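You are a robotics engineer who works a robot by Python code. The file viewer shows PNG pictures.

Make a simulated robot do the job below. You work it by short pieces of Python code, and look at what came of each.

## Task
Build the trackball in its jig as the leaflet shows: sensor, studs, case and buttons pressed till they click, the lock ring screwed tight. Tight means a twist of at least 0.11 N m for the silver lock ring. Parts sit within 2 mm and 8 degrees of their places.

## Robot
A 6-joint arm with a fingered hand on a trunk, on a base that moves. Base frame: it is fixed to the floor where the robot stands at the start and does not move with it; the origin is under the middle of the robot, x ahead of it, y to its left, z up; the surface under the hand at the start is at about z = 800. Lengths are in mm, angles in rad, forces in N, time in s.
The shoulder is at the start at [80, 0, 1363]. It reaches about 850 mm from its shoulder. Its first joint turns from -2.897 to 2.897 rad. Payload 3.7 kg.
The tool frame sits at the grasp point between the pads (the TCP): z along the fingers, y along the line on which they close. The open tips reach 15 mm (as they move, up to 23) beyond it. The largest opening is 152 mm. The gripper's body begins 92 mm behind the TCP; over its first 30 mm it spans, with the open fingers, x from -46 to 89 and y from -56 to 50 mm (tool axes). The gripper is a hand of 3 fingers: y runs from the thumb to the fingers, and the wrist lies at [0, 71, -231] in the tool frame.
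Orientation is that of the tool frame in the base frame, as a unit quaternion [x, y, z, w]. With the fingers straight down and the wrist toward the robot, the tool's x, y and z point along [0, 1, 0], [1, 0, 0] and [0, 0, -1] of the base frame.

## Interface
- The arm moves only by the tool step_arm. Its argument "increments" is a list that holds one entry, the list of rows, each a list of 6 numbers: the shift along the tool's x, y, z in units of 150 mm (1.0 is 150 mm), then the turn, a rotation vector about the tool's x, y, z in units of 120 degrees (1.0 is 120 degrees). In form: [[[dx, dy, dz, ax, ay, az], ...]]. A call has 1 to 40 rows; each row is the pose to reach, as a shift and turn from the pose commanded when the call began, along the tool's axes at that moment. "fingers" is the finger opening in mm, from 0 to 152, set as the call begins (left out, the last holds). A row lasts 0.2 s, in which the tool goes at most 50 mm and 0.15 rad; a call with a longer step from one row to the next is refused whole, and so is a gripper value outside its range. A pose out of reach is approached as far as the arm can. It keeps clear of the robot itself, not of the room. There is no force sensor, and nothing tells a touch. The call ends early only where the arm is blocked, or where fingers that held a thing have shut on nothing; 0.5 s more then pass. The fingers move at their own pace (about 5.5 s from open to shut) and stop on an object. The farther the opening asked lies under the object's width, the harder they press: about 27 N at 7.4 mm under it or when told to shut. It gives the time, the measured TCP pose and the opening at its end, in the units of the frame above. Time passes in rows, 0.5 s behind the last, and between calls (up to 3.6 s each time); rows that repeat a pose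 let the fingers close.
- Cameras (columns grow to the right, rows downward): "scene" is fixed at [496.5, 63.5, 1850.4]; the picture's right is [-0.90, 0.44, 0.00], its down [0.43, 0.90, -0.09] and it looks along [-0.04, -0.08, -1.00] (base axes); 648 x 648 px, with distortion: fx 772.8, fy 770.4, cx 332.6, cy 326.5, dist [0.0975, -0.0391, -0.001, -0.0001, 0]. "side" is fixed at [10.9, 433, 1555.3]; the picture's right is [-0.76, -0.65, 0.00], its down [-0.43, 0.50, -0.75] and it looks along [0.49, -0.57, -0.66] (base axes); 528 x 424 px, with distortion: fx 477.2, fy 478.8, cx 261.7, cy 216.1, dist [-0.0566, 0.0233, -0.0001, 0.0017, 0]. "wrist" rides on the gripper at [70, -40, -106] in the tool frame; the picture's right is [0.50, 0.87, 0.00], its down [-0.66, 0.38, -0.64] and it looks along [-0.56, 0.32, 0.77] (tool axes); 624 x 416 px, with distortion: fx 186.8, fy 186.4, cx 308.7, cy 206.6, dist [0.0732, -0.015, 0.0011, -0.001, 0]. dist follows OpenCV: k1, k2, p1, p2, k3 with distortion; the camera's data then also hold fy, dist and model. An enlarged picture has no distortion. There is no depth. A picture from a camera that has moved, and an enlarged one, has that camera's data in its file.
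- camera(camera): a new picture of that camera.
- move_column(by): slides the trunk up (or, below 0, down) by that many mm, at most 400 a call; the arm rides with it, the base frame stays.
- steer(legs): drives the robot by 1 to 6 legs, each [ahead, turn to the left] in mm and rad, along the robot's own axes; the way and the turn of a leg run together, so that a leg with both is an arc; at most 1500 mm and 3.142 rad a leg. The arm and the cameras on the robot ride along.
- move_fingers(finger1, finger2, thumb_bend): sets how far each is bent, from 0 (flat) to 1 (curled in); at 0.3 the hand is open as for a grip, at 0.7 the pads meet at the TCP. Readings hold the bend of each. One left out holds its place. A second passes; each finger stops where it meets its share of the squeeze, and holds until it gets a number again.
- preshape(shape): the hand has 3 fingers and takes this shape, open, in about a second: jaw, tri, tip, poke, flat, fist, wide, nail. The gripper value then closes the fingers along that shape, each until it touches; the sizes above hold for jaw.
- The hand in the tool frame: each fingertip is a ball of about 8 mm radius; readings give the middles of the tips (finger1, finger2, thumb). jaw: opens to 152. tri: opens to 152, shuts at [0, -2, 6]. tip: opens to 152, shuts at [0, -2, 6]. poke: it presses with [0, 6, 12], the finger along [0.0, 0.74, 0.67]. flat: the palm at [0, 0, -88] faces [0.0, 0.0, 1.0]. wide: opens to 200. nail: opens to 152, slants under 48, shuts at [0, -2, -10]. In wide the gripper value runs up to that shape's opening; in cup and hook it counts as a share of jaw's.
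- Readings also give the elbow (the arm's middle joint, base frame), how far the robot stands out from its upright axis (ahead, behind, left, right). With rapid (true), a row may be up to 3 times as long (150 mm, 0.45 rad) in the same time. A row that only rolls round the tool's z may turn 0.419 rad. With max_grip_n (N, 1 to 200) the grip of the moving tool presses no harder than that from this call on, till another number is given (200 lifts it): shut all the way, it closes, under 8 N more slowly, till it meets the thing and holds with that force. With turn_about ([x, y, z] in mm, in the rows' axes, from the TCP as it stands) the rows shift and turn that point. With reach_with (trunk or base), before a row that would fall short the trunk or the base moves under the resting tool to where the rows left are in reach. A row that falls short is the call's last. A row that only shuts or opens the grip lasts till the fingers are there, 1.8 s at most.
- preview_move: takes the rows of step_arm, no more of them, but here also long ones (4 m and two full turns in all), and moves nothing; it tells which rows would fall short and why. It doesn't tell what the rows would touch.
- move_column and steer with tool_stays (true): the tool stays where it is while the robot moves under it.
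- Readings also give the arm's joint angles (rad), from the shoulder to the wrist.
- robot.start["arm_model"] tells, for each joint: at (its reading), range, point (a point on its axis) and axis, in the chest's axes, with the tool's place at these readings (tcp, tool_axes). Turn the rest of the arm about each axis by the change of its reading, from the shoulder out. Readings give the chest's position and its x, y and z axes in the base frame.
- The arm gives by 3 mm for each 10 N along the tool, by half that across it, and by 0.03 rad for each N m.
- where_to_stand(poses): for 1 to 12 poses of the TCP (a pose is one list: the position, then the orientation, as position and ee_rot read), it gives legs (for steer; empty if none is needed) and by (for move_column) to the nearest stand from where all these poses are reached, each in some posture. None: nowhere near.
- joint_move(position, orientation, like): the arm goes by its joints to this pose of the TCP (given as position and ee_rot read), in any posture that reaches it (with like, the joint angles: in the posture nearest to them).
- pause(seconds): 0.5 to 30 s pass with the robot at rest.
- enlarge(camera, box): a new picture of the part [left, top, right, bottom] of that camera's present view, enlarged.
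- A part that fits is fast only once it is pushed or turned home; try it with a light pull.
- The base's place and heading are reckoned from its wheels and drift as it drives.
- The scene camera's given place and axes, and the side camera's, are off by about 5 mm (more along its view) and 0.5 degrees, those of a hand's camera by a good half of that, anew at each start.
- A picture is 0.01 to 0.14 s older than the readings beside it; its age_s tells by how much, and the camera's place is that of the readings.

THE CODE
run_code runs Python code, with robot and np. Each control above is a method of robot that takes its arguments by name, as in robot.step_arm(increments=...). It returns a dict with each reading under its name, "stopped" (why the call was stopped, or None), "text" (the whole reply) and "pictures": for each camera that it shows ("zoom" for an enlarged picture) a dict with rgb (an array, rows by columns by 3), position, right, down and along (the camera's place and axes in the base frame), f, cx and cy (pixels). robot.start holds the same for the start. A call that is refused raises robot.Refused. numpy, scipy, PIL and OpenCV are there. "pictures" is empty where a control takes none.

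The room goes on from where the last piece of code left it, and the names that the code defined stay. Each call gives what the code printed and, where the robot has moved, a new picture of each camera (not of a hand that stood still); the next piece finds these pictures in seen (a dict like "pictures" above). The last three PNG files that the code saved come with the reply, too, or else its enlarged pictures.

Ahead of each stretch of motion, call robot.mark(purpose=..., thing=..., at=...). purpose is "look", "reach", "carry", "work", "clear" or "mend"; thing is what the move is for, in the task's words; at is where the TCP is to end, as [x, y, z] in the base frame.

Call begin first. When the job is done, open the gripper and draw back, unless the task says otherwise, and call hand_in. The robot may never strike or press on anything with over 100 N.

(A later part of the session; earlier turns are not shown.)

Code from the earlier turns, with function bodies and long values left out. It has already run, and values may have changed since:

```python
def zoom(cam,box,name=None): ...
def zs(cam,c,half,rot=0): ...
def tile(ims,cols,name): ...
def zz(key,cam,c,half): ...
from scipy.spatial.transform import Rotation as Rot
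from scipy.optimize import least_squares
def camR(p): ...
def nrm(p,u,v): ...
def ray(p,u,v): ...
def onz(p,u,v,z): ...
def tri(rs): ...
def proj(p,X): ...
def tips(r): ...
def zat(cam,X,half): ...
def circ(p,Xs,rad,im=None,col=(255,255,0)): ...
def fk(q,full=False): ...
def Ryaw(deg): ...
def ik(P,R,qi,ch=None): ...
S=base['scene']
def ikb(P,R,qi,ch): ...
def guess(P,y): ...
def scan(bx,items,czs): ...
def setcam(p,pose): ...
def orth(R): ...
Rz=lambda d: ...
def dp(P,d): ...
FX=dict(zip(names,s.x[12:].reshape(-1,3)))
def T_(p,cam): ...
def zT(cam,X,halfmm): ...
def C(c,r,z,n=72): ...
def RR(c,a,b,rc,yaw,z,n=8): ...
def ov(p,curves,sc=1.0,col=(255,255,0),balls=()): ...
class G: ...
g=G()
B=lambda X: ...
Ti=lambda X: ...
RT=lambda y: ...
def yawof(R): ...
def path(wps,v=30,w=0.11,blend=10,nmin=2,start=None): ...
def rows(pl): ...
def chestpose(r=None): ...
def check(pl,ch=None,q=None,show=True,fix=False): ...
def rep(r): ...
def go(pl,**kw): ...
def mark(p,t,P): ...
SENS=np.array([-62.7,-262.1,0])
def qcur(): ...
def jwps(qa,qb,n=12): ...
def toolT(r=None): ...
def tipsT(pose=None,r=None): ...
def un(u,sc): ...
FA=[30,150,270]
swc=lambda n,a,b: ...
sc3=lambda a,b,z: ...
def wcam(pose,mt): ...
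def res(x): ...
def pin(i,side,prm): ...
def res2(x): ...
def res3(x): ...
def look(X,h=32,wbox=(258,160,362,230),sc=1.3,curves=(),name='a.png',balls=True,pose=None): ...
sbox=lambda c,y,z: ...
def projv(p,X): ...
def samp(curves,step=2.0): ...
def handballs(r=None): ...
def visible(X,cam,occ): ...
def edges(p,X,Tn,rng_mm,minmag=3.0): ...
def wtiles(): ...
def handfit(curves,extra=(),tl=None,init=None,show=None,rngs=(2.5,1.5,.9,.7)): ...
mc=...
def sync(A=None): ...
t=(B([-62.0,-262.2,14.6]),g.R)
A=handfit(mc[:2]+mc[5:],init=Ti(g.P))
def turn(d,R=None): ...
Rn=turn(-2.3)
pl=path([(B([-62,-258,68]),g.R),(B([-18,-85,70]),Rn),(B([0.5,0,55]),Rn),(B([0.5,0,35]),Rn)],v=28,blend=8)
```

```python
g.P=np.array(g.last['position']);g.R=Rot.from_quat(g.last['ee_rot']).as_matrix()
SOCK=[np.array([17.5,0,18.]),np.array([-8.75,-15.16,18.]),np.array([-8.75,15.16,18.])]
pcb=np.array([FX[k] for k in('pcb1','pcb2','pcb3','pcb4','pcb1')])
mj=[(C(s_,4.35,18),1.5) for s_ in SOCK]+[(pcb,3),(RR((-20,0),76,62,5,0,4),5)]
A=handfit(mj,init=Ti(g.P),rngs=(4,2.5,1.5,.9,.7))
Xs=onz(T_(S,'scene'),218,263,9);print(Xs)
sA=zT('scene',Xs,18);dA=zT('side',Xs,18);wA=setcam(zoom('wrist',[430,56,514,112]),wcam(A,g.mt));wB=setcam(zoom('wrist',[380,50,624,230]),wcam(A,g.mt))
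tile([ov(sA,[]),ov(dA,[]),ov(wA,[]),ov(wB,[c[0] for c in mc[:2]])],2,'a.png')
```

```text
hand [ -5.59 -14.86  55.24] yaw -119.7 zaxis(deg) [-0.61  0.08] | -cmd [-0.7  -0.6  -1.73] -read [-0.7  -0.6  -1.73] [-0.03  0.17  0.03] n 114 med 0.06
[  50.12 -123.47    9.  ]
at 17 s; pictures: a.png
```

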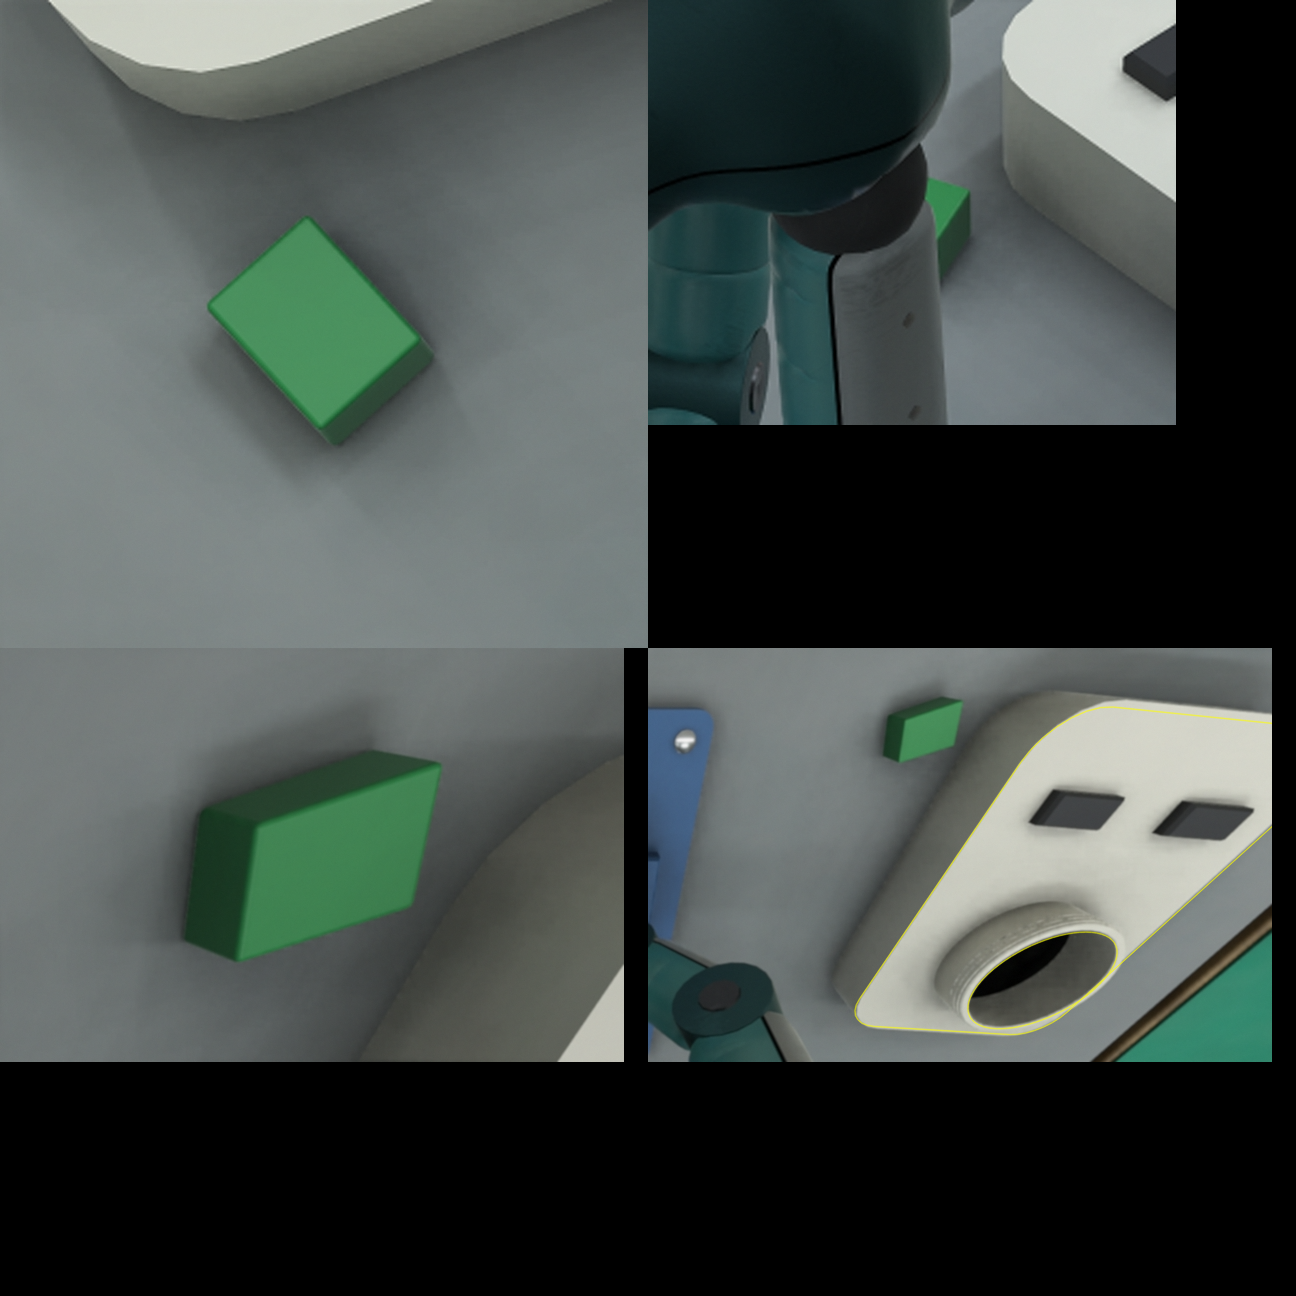

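```python
def rect(p,us,z):
    X=np.array([onz(p,*u,z) for u in us]);e1=(X[1]-X[0]+X[2]-X[3])/2;e2=(X[3]-X[0]+X[2]-X[1])/2
    y1=np.degrees(np.arctan2(e1[1],e1[0]));y2=np.degrees(np.arctan2(e2[1],e2[0]))
    print('centre',X.mean(0),'sides',round(np.linalg.norm(e1),2),round(np.linalg.norm(e2),2),'dirs',round(y1,1),round(y2,1));return X.mean(0),y1,y2
c2,y1,y2=rect(sA,[(307,215),(421,340),(323,430),(207,305)],9)
sync()
g.R=g.TR@A[0]
fd=Rz(y1-90)@[1,0,0];print(fd)
Rn=RT(-120);Pn=c2*[1,1,0]+fd*5.5-Ryaw(-120)@[0,6,0]+[0,0,42]
mark('mend','sensor',B(Pn))
r=robot.preshape(shape='poke');g.last=r;rep(r)
look(Ti(g.P)+[0,0,20],h=70,wbox=(120,100,500,350),sc=1.2)
```

```text
centre [  50.82 -123.92    9.  ] sides 14.81 11.51 dirs 108.8 19.1
[0.95 0.32 0.  ]
t 19.1 stopped None | T pos [ -5.49 -15.05  55.24] yaw -120.2 | meas-cmd [ 0.1 -0.2  0. ] [-0.01 -0.28 -0.49] 
   w 0.0 [0.78, 0.78, 0.94] [[15.3, 9.5, -29.5], [-16.2, 9.2, -30.6], [-0.1, 5.0, 5.6]] q [0.482, -0.143, 0.0, 1.705, 0.696, -1.52, 1.627] chest [167.5, -0.6, 1467.4]
at 19 s; pictures: scene, wrist, side, a.png
```

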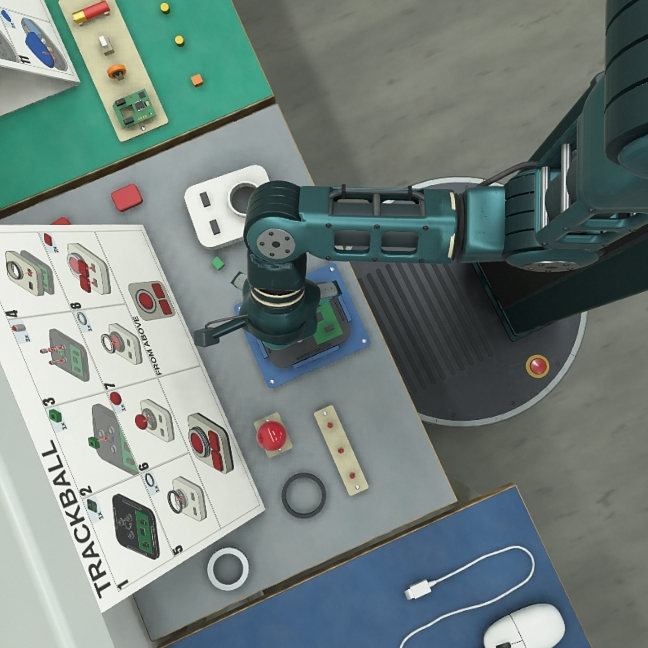

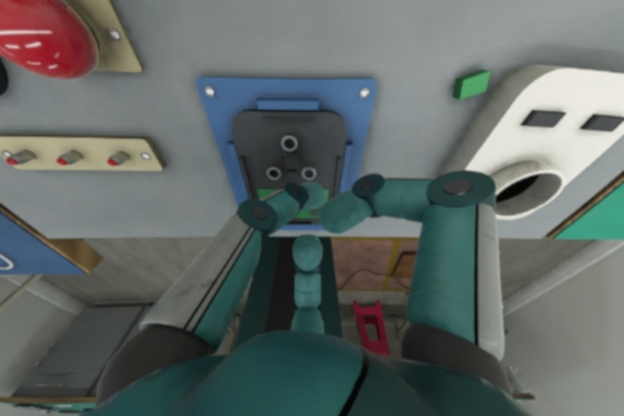

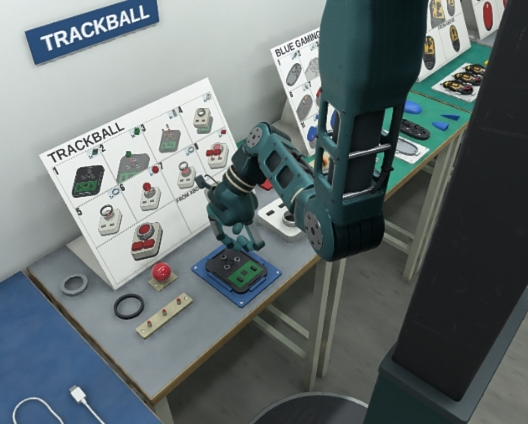

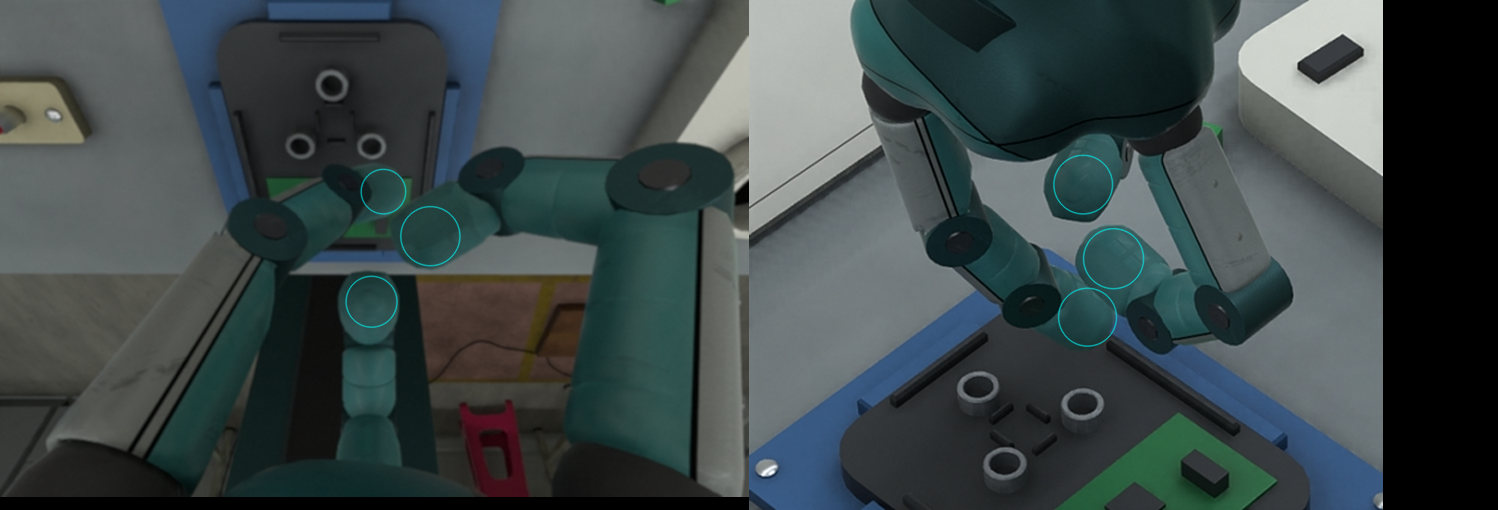

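```python
look(Ti(g.P)+[0,3,0],h=28,wbox=(275,175,385,268),sc=1.5,balls=False)
print(robot.preview_move(increments=rows([(g.P,g.R)]))['text'])
```

```text
every row is in reach
fingertips at the last pose, as now bent (base frame): [[512.0, -72.0, 887.0], [485.0, -55.0, 888.0], [501.0, -60.0, 852.0]]
at 19 s; pictures: scene, wrist, side, a.png
```

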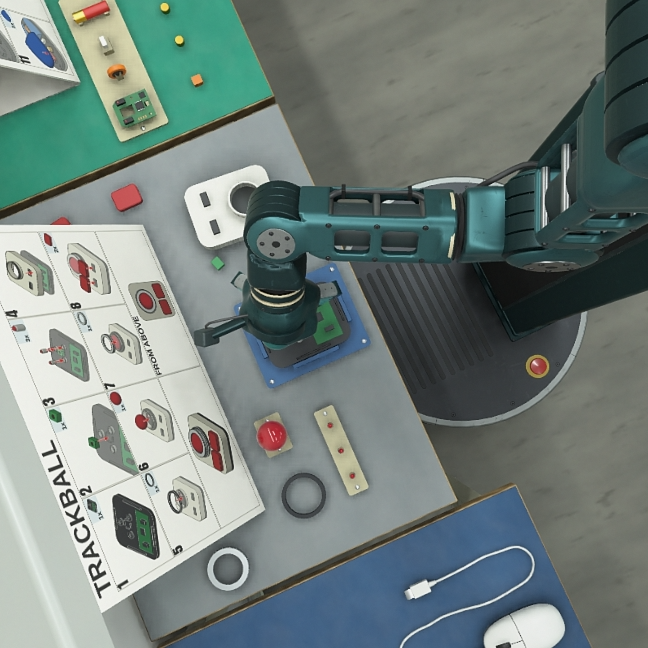

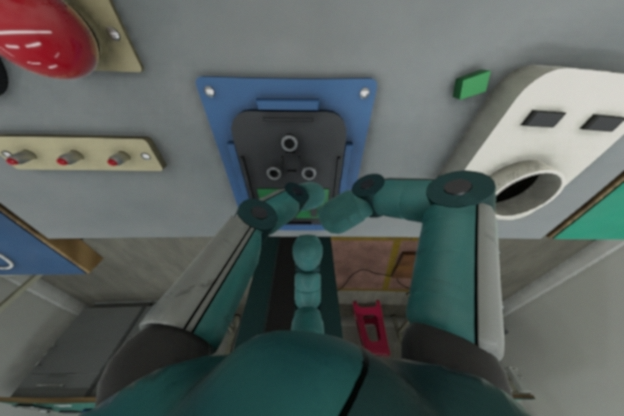

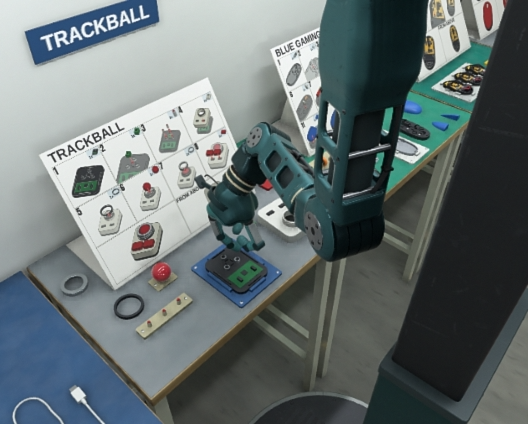

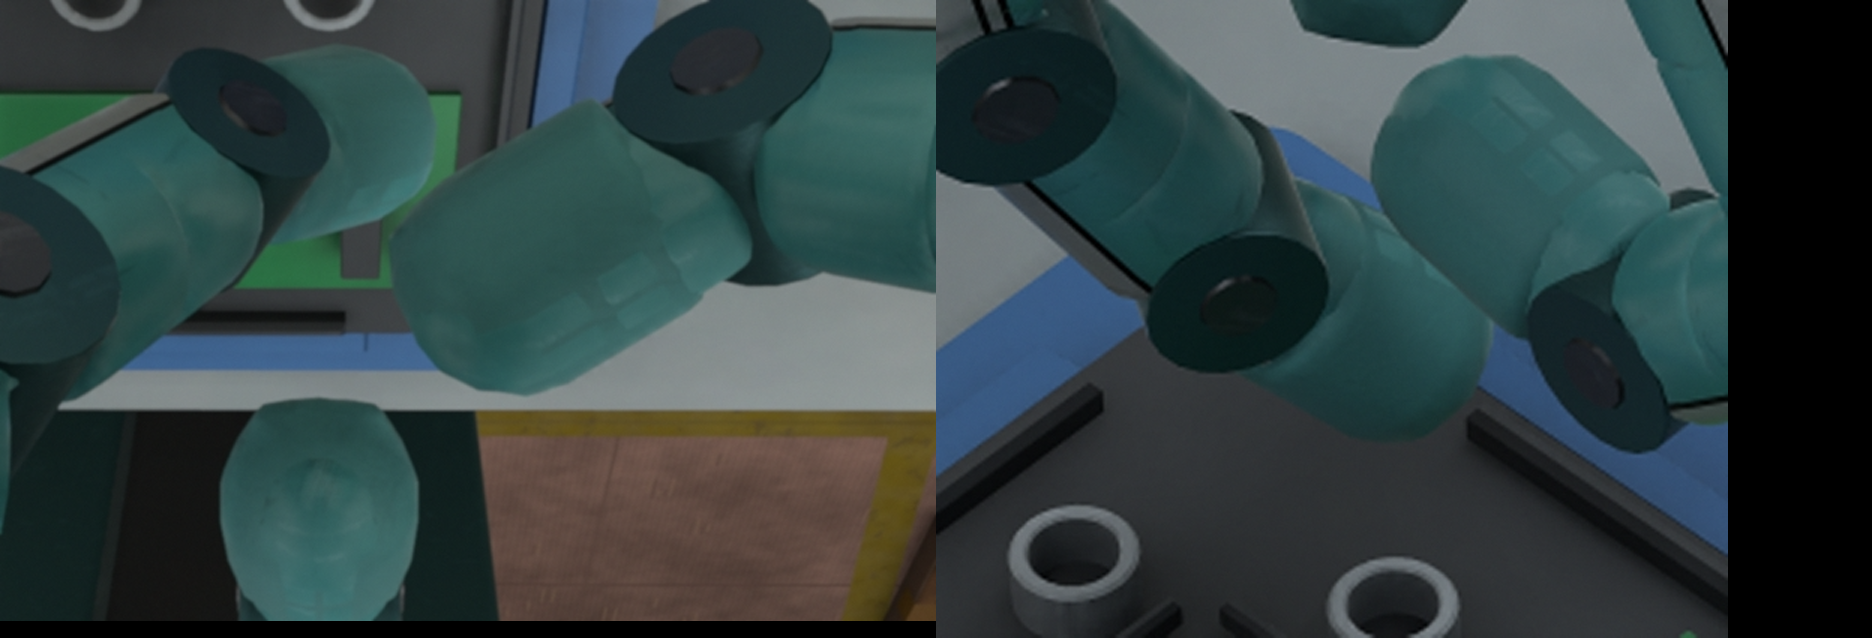

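```python
def intool(p,u,xt,A):
    o,d=ray(p,*u);o=A[0].T@(o-A[1]);d=A[0].T@d;return o+d*(xt-o[0])/d[0]
for u in [(1350,435),(1390,441),(1440,425),(1480,375)]:print(intool(g.d,un((u[0]-936,u[1]),1.5),-5.3,g.A))
for u in [(300,50),(340,45),(390,52),(425,85)]:print(intool(g.w,un(u,1.5),5.3,g.A))
Rn=turn(-161-yawof(g.R),RT(yawof(g.R)))
Pn=c2*[1,1,0]+fd*2.8-Ryaw(-161)@[0,4,0]+[0,0,30]
pl=path([(B(Pn+[0,0,22]),Rn),(B(Pn),Rn)],v=25,blend=7);check(pl[::3]);print(robot.preview_move(increments=rows(pl))['text'])
```

```text
[-5.3  -1.96 10.85]
[-5.3   1.69 12.79]
[-5.3   6.38 12.22]
[-5.3  10.31  7.06]
[ 5.3  -6.31  7.06]
[ 5.3  -1.4  11.85]
[ 5.3   5.19 15.51]
[ 5.3   9.64 12.15]
[ -2.1  -20.79  55.06] -122 tilt 0.6 [ 0.49 -0.13  1.69  0.69 -1.51  1.65] 0.0 0.5
[ 25.32 -67.41  53.64] -140 tilt 0.3 [ 0.58 -0.06  1.61  0.67 -1.36  1.81] 0.0 0.65
[  53.61 -115.52   51.88] -159 tilt 0.0 [ 0.63  0.03  1.51  0.61 -1.18  2.03] 0.0 0.83
every row is in reach
fingertips at the last pose, as now bent (base frame): [[558.0, -182.0, 862.0], [549.0, -153.0, 863.0], [557.0, -167.0, 827.0]]
at 19 s; pictures: scene, wrist, side
```

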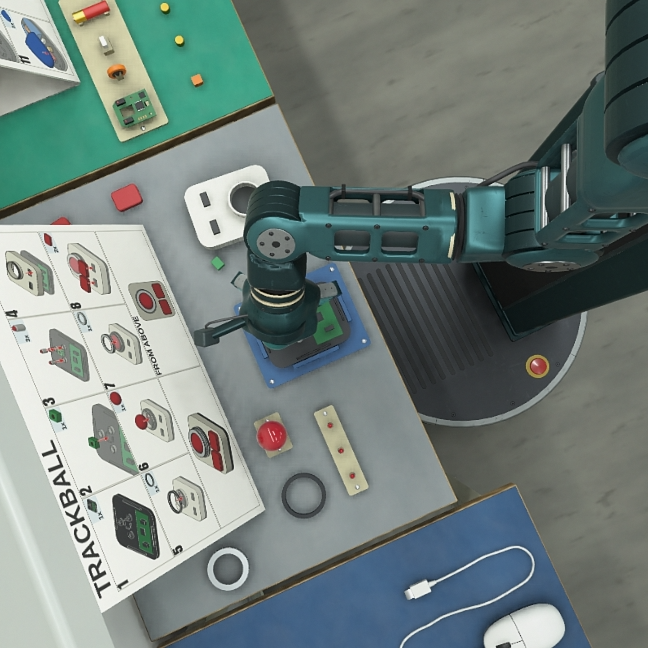

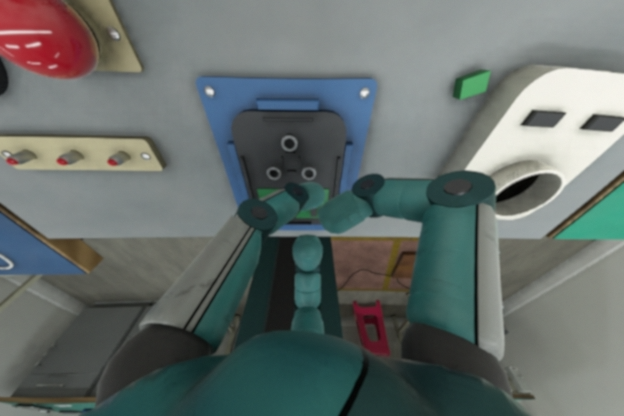

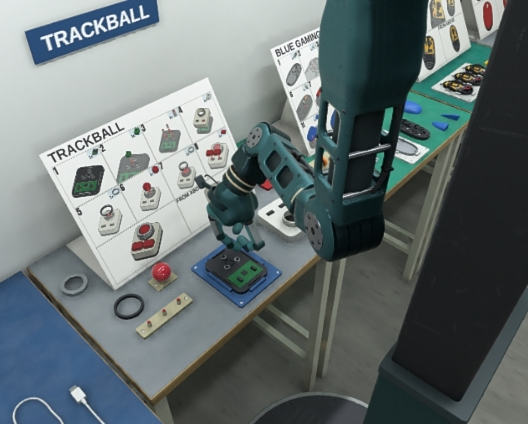

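```python
def pinpos(p,u,i,side,h=8.8):
    a=np.radians(FA[i]);er=np.array([np.cos(a),np.sin(a),0]);et=np.array([-np.sin(a),np.cos(a),0])
    o,d=ray(setcam(p,g.mt),*u);X=o+d*(side*h-o@et)/(d@et);return round(X@er,1),round(X[2],1)
print(pinpos(g.w,un((716,60),1.5),0,-1),pinpos(g.w,un((252,108),1.5),2,1))
r=go(pl)
mt2=mc[:2]+[(RR((-20,0),76,62,5,0,4),4),(pcb,3)]
A=handfit(mt2+[(RR(c2,7.4,5.8,.1,y1,9),1)],init=Ti(g.P),rngs=(4,2.5,1.5,.9,.7))
nail=lambda A:[A[1]+np.array([[-5,4,14],[5,4,14.]])@A[0].T]
look(c2,curves=sbox(c2,y1,0)+nail(A),pose=(A[1],A[0]),balls=False,h=30,wbox=(258,150,362,220))
```

```text
(np.float64(39.1), np.float64(-24.8)) (np.float64(12.9), np.float64(-12.3))
t 21.4 stopped None | T pos [  56.31 -122.52   30.44] yaw -161.32 | meas-cmd [-0.97 -0.77  0.44] [-0.14 -0.18 -0.32] 
   w 0.0 [0.78, 0.78, 0.89] [[17.7, 9.9, -34.1], [-17.1, 10.1, -32.5], [-0.2, 0.0, 6.6]] q [0.639, 0.044, 0.0, 1.405, 0.627, -1.077, 2.005] chest [167.6, -0.6, 1467.4]
hand [  53.19 -120.57   29.48] yaw -161.0 zaxis(deg) [ 0.19 -0.05] | -cmd [-4.07  1.14 -0.52] -read [-3.13  1.94 -0.96] [ 0.08  0.   -0.15] n 63 med 0.1
at 21 s; pictures: scene, wrist, side, a.png
```

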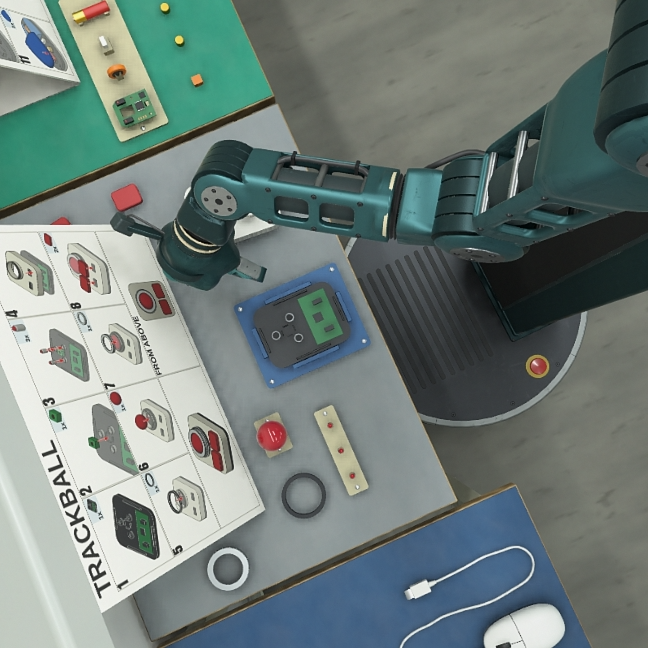

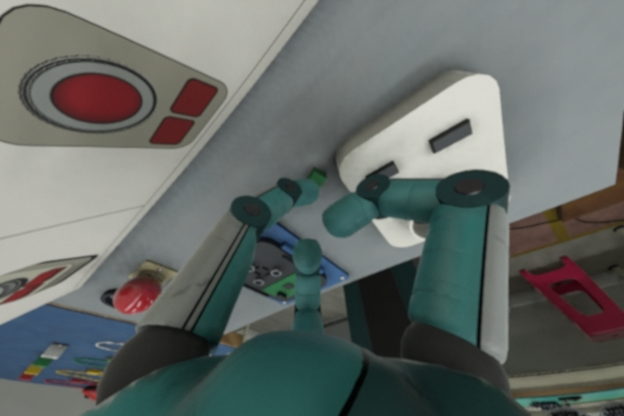

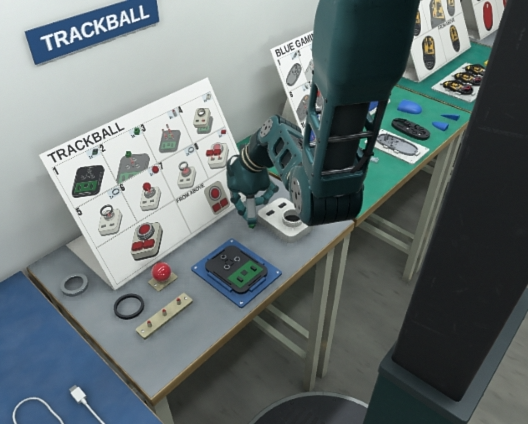

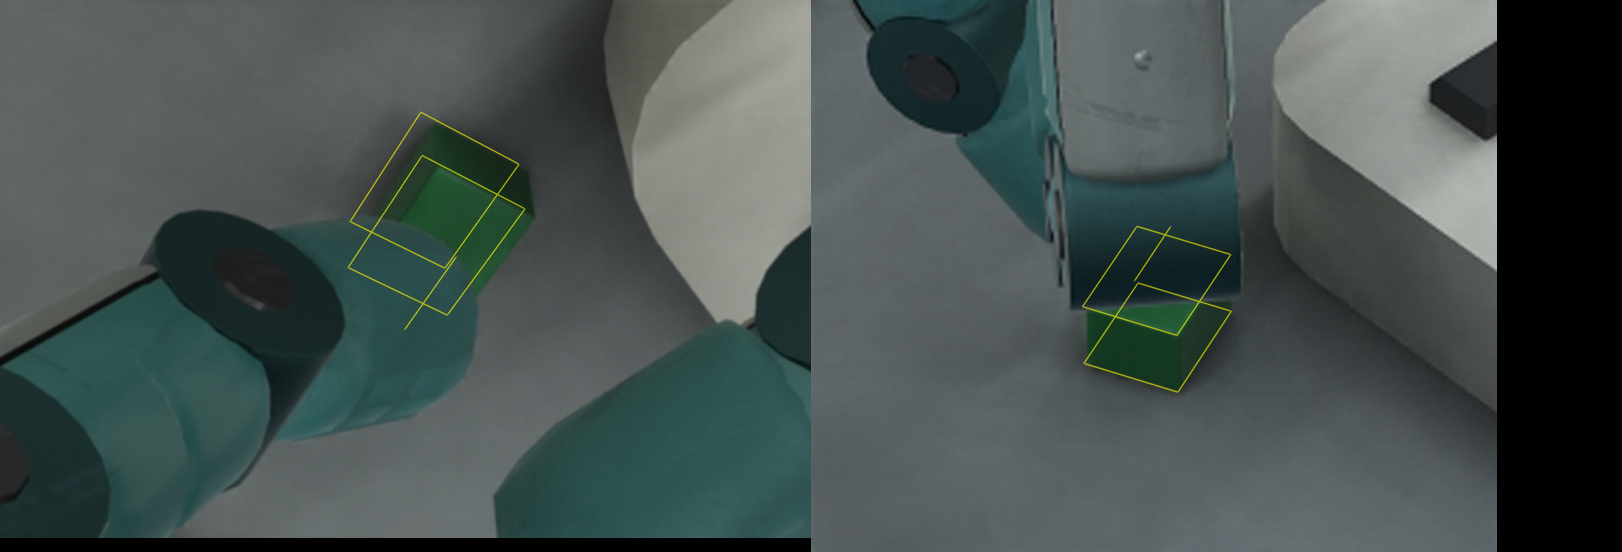

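```python
def ptfit(obs,zs=0.7,P0=None):
    Pm,Rm=toolT();Rm=g.dR@Rm;Pm=Pm if P0 is None else np.array(P0,float)
    def f(x):
        W=wcam(dp((Rm,Pm),x),g.mt);r=[]
        for p,X,u in obs:
            v,d=proj(setcam(p,W),X);r+=list((v-u)*d/p['f']/0.2)
        return np.r_[r,x[:3]/.003,x[3:]/[3,3,zs]]
    s=least_squares(f,np.zeros(6),x_scale=[.01]*3+[1]*3);g.A=dp((Rm,Pm),s.x);print('hand',g.A[1],'-cmd',g.A[1]-Ti(g.P),'res',s.fun[:-6]*.2);return g.A
cn=lambda a,b,z:c2*[1,1,0]+Rz(y1)@[a,b,z]
A=ptfit([(g.w,cn(-7.4,-5.85,0),un((433,126),1.3)),(g.w,cn(-7.4,5.85,0),un((528,172),1.3)),(g.w,cn(-7.4,-5.85,9),un((437,167),1.3)),(g.w,cn(-7.4,5.85,9),un((536,214),1.3))])
A=handfit(mt2,init=A[1],rngs=(1.5,.9,.7),show='a.png')
```

```text
hand [  55.44 -120.61   30.68] -cmd [-1.82  1.1   0.68] res [ 0.13 -0.31  0.04  0.09 -0.06 -0.08 -0.12  0.32]
hand [  54.64 -120.3    29.76] yaw -160.92 zaxis(deg) [ 0.22 -0.17] | -cmd [-2.62  1.41 -0.24] -read [-1.68  2.21 -0.67] [-0.04 -0.03 -0.07] n 37 med 0.06
at 21 s; pictures: a.png
```

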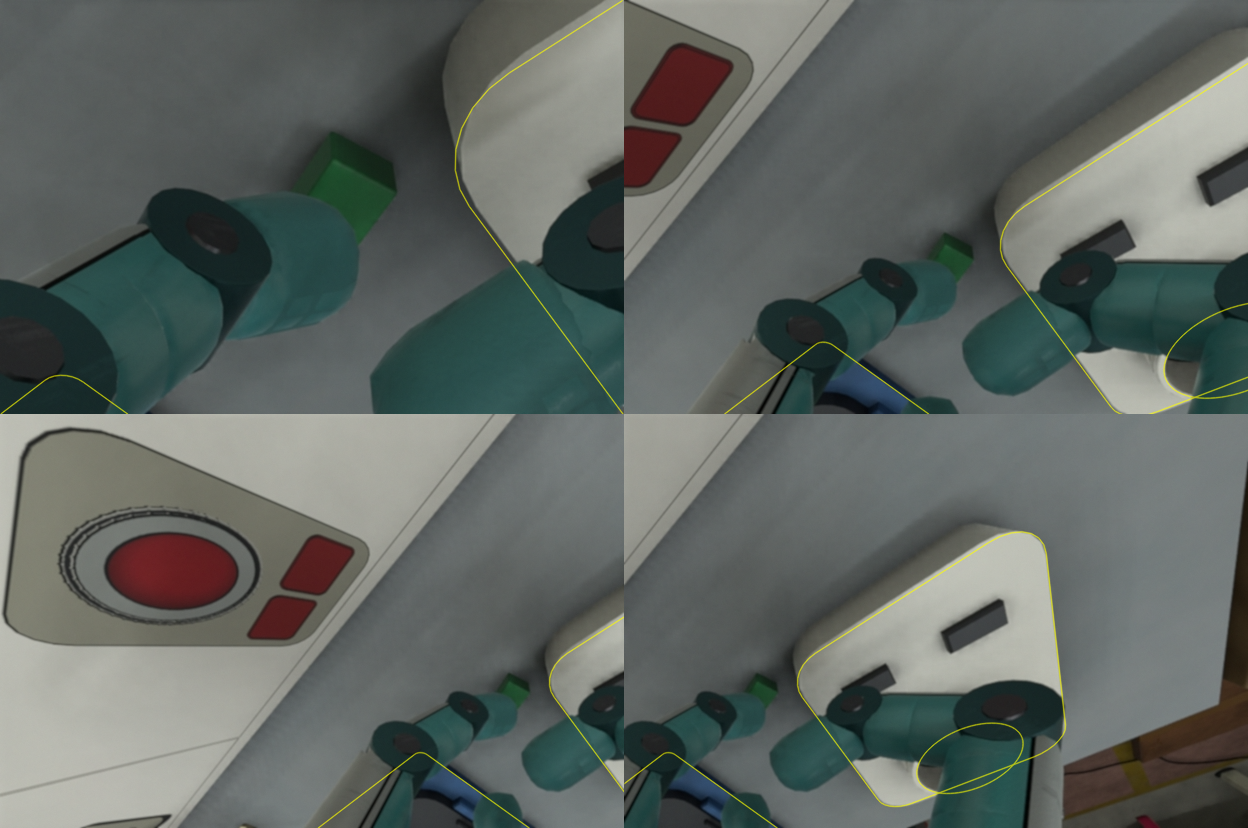

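```python
sync((A[0],np.array([55.3,-120.6,30.3])))
p0=c2*[1,1,0]+fd*1.5+[0,0,22.8]
mark('mend','sensor',B(p0+fd*12))
pl=path([(B(p0+[0,0,4]),g.R),(B(p0),g.R)],v=3,blend=.5);pl+=path([(B(p0+fd*6),g.R)],v=2,start=pl[-1])
r=go(pl)
look(c2,curves=sbox(c2,y1,0)[:1],balls=False,h=30,wbox=(258,150,362,220))
```

```text
t 23.7 stopped None | T pos [  57.63 -123.7    23.24] yaw -161.32 | meas-cmd [-0.36 -2.18  0.44] [-0.14 -0.18 -0.32] 
   w 0.0 [0.78, 0.78, 0.89] [[17.7, 9.9, -34.1], [-17.1, 10.1, -32.5], [-0.2, 0.0, 6.6]] q [0.641, 0.065, 0.0, 1.354, 0.637, -1.054, 1.984] chest [167.5, -0.6, 1467.4]
at 24 s; pictures: scene, wrist, side, a.png
```

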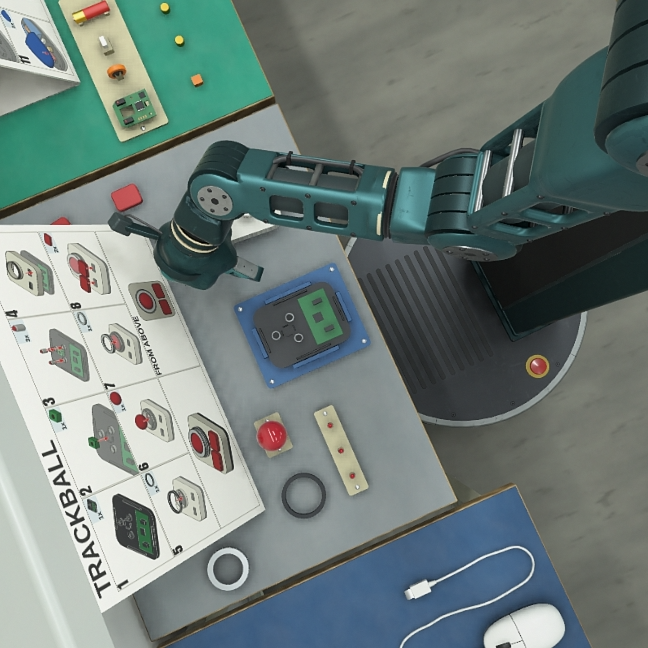

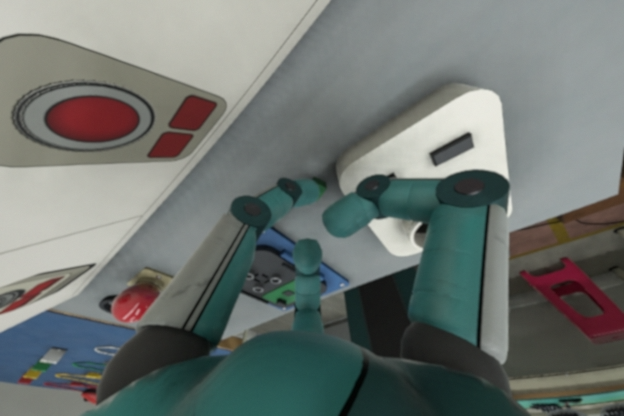

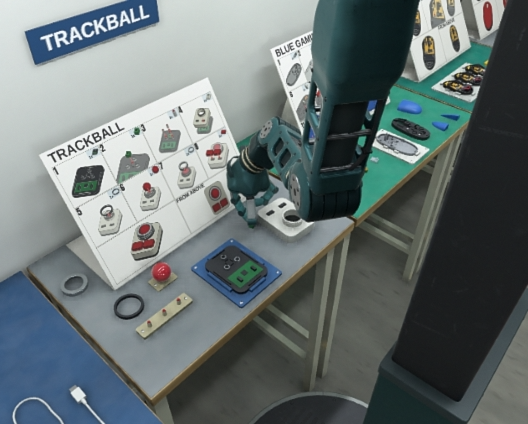

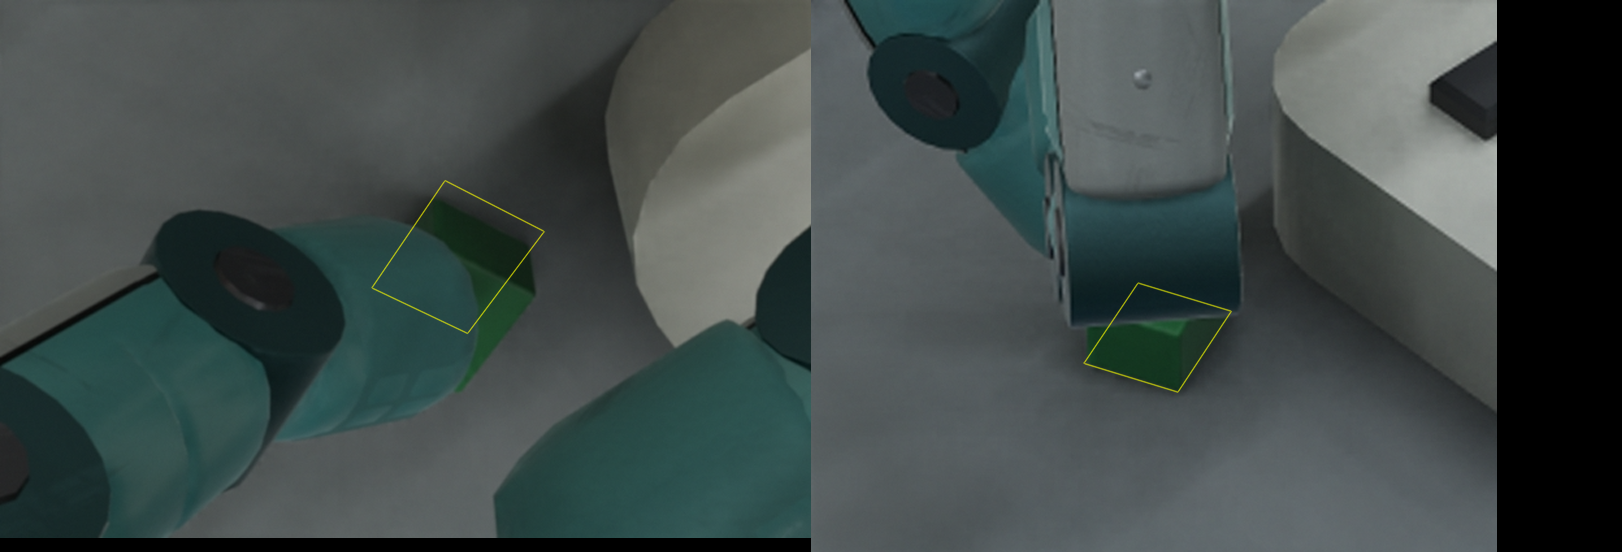

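```python
A=ptfit([(g.w,cn(-7.4,-5.85,0),un((437,199),1.3)),(g.w,cn(-7.4,5.85,0),un((532,251),1.3)),(g.w,cn(-7.4,5.85,9),un((537,294),1.3)),(g.w,cn(7.4,5.85,9),un((461,392),1.3))])
rho,zp=pinpos(g.w,un((253,276),1.3),2,1);print(rho,zp)
Xp=A[1]+A[0]@pin(2,-1,[rho,zp,8.8,0,0,0]);o,d=ray(g.d,*un((931-811,94),1.3));vw=A[0]@g.mt[1];vw/=np.linalg.norm(vw)
X,e=tri([(o,d),(Xp,vw)]);print('pin shift',X-Xp,e,'hand',A[1]+X-Xp)
print(g.last['position'],g.To)
for P,R,r_ in g.log:print(P,r_['position'],np.array(r_['position'])-P, fk(np.array(r_['joint angles']))[0]+r_['chest position']-P)
```

```text
hand [  59.26 -123.78   23.93] -cmd [ 1.33 -2.28  1.13] res [-0.05 -0.08 -0.03 -0.42  0.14  0.15 -0.05  0.39]
17.8 -10.5
pin shift [-0.44  0.01 -0.43] [np.float64(0.28588307261979323), np.float64(0.28588307261978324)] hand [  58.81 -123.78   23.5 ]
[564.8, -167.5, 824.6] [511.19 -42.01 801.36]
[ 434.37 -299.94  870.  ] [433.9, -300.3, 871.6] [-0.47 -0.36  1.6 ] [-0.88  0.94  0.64]
[ 437.07 -301.27  815.7 ] [437.6, -301.2, 815.6] [ 0.53  0.07 -0.1 ] [ 0.29  1.4  -1.24]
[ 438.12 -301.47  814.53] [438.2, -301.5, 815.3] [ 0.08 -0.03  0.77] [1.91 0.39 0.07]
[ 438.12 -301.47  833.93] [438.7, -301.3, 834.2] [0.58 0.17 0.27] [ 0.43  1.78 -2.07]
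[509.05 -41.42 834.93] [503.2, -55.5, 856.9] [ -5.85 -14.08  21.97] [ -6.3  -12.98  21.73]
[ 562.57 -164.33  831.66] [561.6, -165.1, 832.1] [-0.97 -0.77  0.44] [-1.69  1.63 -0.62]
[ 565.16 -165.32  824.16] [564.8, -167.5, 824.6] [-0.36 -2.18  0.44] [-0.83 -0.84  0.35]
at 24 s; pictures: none, as the robot has not moved
```

```python
sync((A[0],np.array([58.6,-123.0,23.4])))
p0=c2*[1,1,0]+fd*2.3+[0,0,21.4]
pl=path([(B(p0+[0,0,2.6]),g.R),(B(p0),g.R)],v=3,blend=.5);pl+=path([(B(p0+fd*6),g.R)],v=2,start=pl[-1])
r=go(pl)
look(c2,curves=sbox(c2,y1,0)[:1],balls=False,h=30,wbox=(258,150,362,220))
```

```text
t 26.2 stopped None | T pos [  57.75 -123.31   23.94] yaw -161.32 | meas-cmd [-1.   -2.04  2.54] [-0.2  -0.28 -0.32] 
   w 0.0 [0.78, 0.78, 0.87] [[17.7, 9.9, -34.1], [-17.1, 10.1, -32.5], [-0.8, -2.1, 6.7]] q [0.634, 0.059, 0.0, 1.361, 0.635, -1.047, 1.991] chest [167.2, -0.3, 1467.4]
at 27 s; pictures: scene, wrist, side, a.png
```

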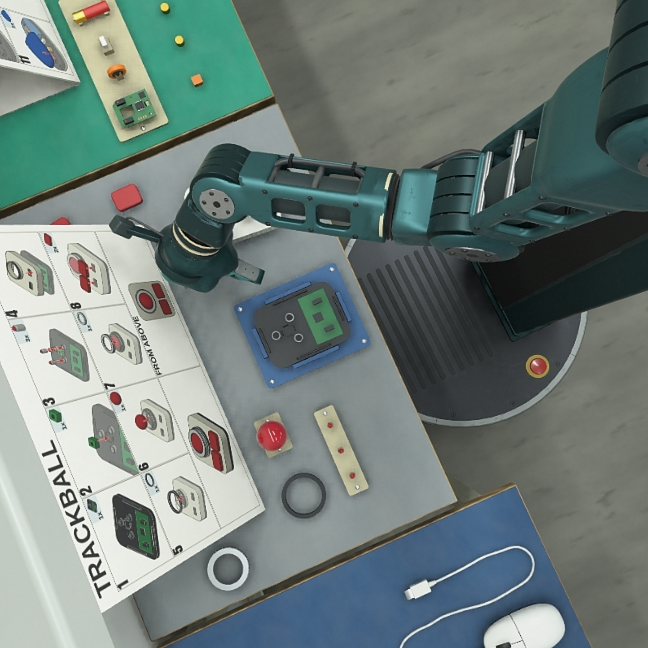

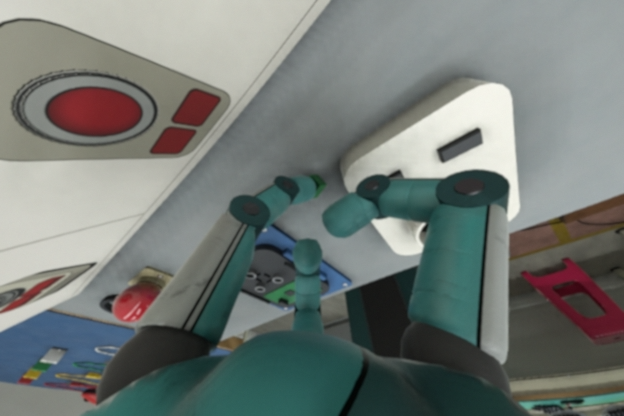

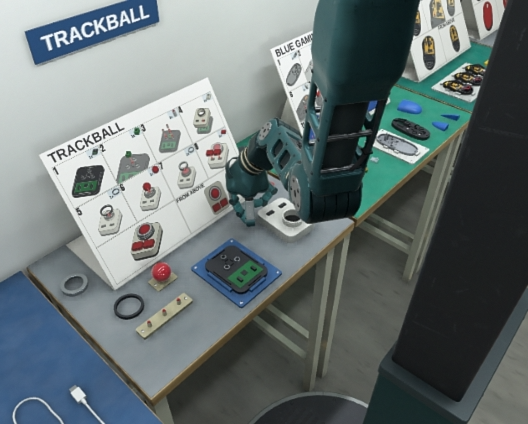

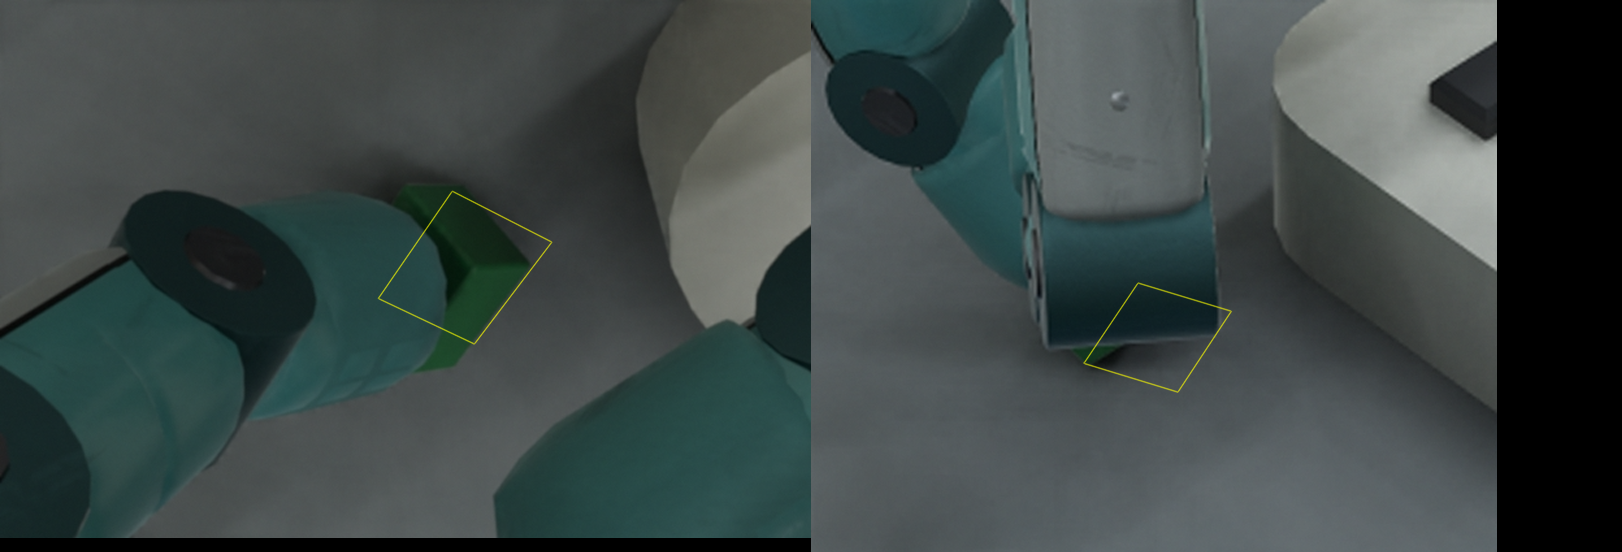

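```python
def onplane(p,u,X0,n):
    o,d=ray(p,*u);return o+d*((X0-o)@n)/(d@n)
ax=Rz(y1)@[1,0,0]
pts=np.array([onplane(g.w,un(u,1.3),cn(-7.4,0,0),ax) for u in [(463,184),(530,260),(469,268),(406,183)]])
q=np.c_[(pts-c2)@fd,pts[:,2]];print(q, np.degrees(np.arctan2(q[1,1]-q[0,1],q[0,0]-q[1,0])),np.degrees(np.arctan2(q[2,0]-q[1,0],q[2,1]-q[1,1])))
tt=tipsT((Ti(g.P),g.TR.T@g.R))[2];print((tt-c2)@fd,tt[2])
```

```text
[[ 4.49 -2.75]
 [-2.94  5.63]
 [ 4.53 12.69]
 [11.27  2.87]] 48.459572688712214 46.619743612696396
10.39680980117945 14.699999999999974
at 27 s; pictures: none, as the robot has not moved
```

```python
pl=path([(B(p0+fd*9.5+[0,0,.5]),g.R),(B(p0+fd*13+[0,0,2.5]),g.R),(B(p0+fd*12+[0,0,8]),g.R)],v=2,blend=.5)
r=go(pl)
look(c2+fd*10,curves=[RR(c2+fd*10.4,7.4,4.5,.1,y1,z) for z in (0,11.8)],balls=False,h=30,wbox=(258,150,362,220))
```

```text
t 28.7 stopped None | T pos [  64.45 -120.19   28.74] yaw -161.32 | meas-cmd [ 0.06 -0.88 -0.66] [-0.2  -0.28 -0.32] 
   w 0.0 [0.78, 0.78, 0.9] [[17.7, 9.9, -34.1], [-17.1, 10.1, -32.5], [-0.1, -0.6, 6.0]] q [0.616, 0.066, 0.0, 1.372, 0.625, -1.052, 2.018] chest [167.5, -0.6, 1467.4]
at 29 s; pictures: scene, wrist, side, a.png
```

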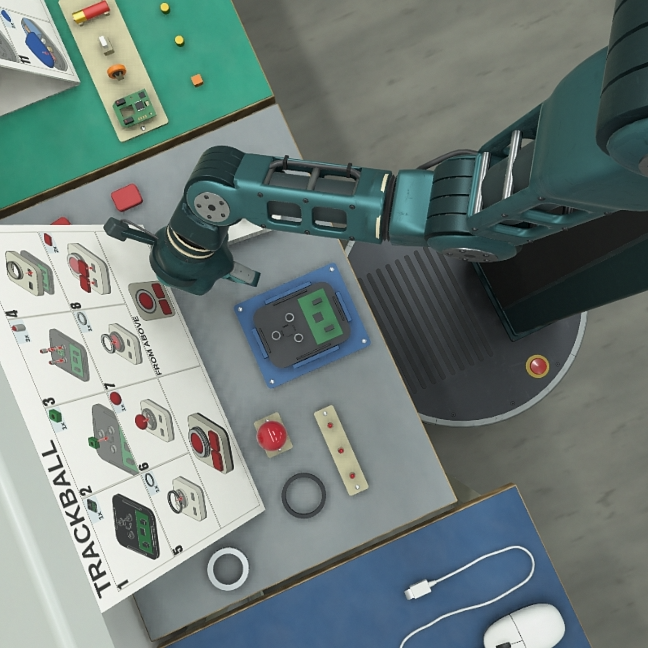

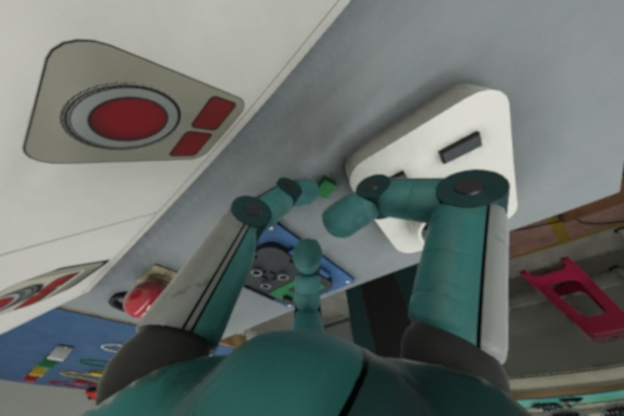

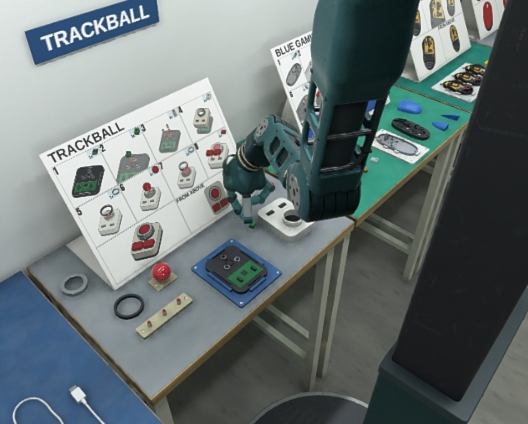

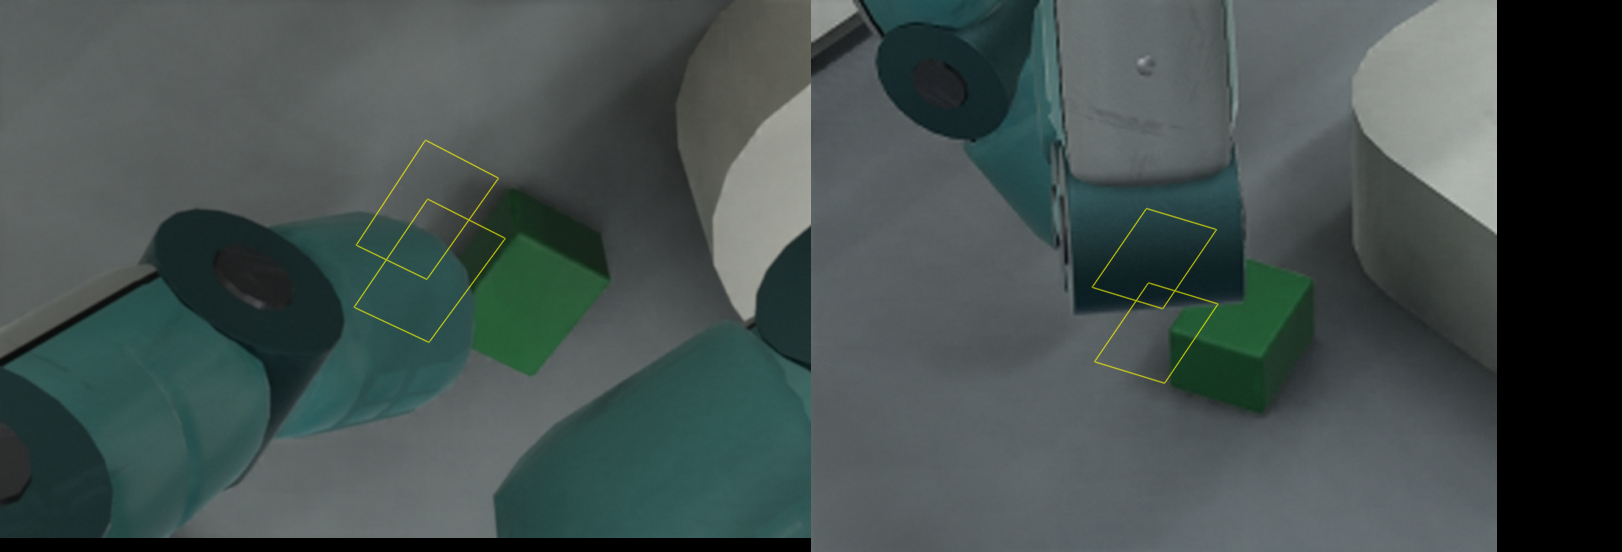

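```python
X=np.array([onz(g.d,*un((u[0]-811,u[1]),1.3),9) for u in [(1170,329),(1264,356),(1315,277)]]);c3=(X[0]+X[2])/2;e=X[0]-X[1];print(c3,np.degrees(np.arctan2(e[1],e[0])));e=X[1]-X[2];print(np.degrees(np.arctan2(e[1],e[0])))
c2=c3
A=ptfit([(g.w,cn(-7.4,-5.85,0),un((512,187),1.3)),(g.w,cn(-7.4,-5.85,9),un((517,232),1.3)),(g.w,cn(-7.4,5.85,9),un((612,278),1.3)),(g.w,cn(7.4,5.85,9),un((532,378),1.3))])
sync()
pv=c2*[1,1,0]+fd*(5.85-0.6)
at=lambda s,z:(B(pv+fd*s+[0,0,z]),g.R)
pl=path([at(1.5,24.5),at(1.5,20.9)],v=3,blend=.5);pl+=path([at(5.9,20.3),at(8.2,19.8),at(10.5,19.2)],v=2,blend=.5,start=pl[-1])
r=go(pl)
look(c2+fd*10,curves=[RR(c2+fd*10.4,7.4,4.5,.1,y1,z) for z in (0,)],balls=False,h=30,wbox=(258,150,362,220))
```

```text
[  49.92 -124.11    9.  ] 19.941722846577083
109.38184653479989
hand [  64.72 -118.8    28.87] -cmd [ 0.36  0.52 -0.53] res [-0.05 -0.1   0.02 -0.08 -0.03  0.19  0.05 -0.  ]
t 31.6 stopped None | T pos [  63.13 -120.43   19.81] yaw -161.32 | meas-cmd [-1.75 -1.34  0.61] [-0.14 -0.18 -0.32] 
   w 0.0 [0.78, 0.78, 0.89] [[17.7, 9.9, -34.1], [-17.1, 10.1, -32.5], [-0.1, -0.6, 6.0]] q [0.618, 0.075, 0.0, 1.326, 0.637, -1.025, 1.991] chest [167.4, -0.5, 1467.4]
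at 32 s; pictures: scene, wrist, side, a.png
```

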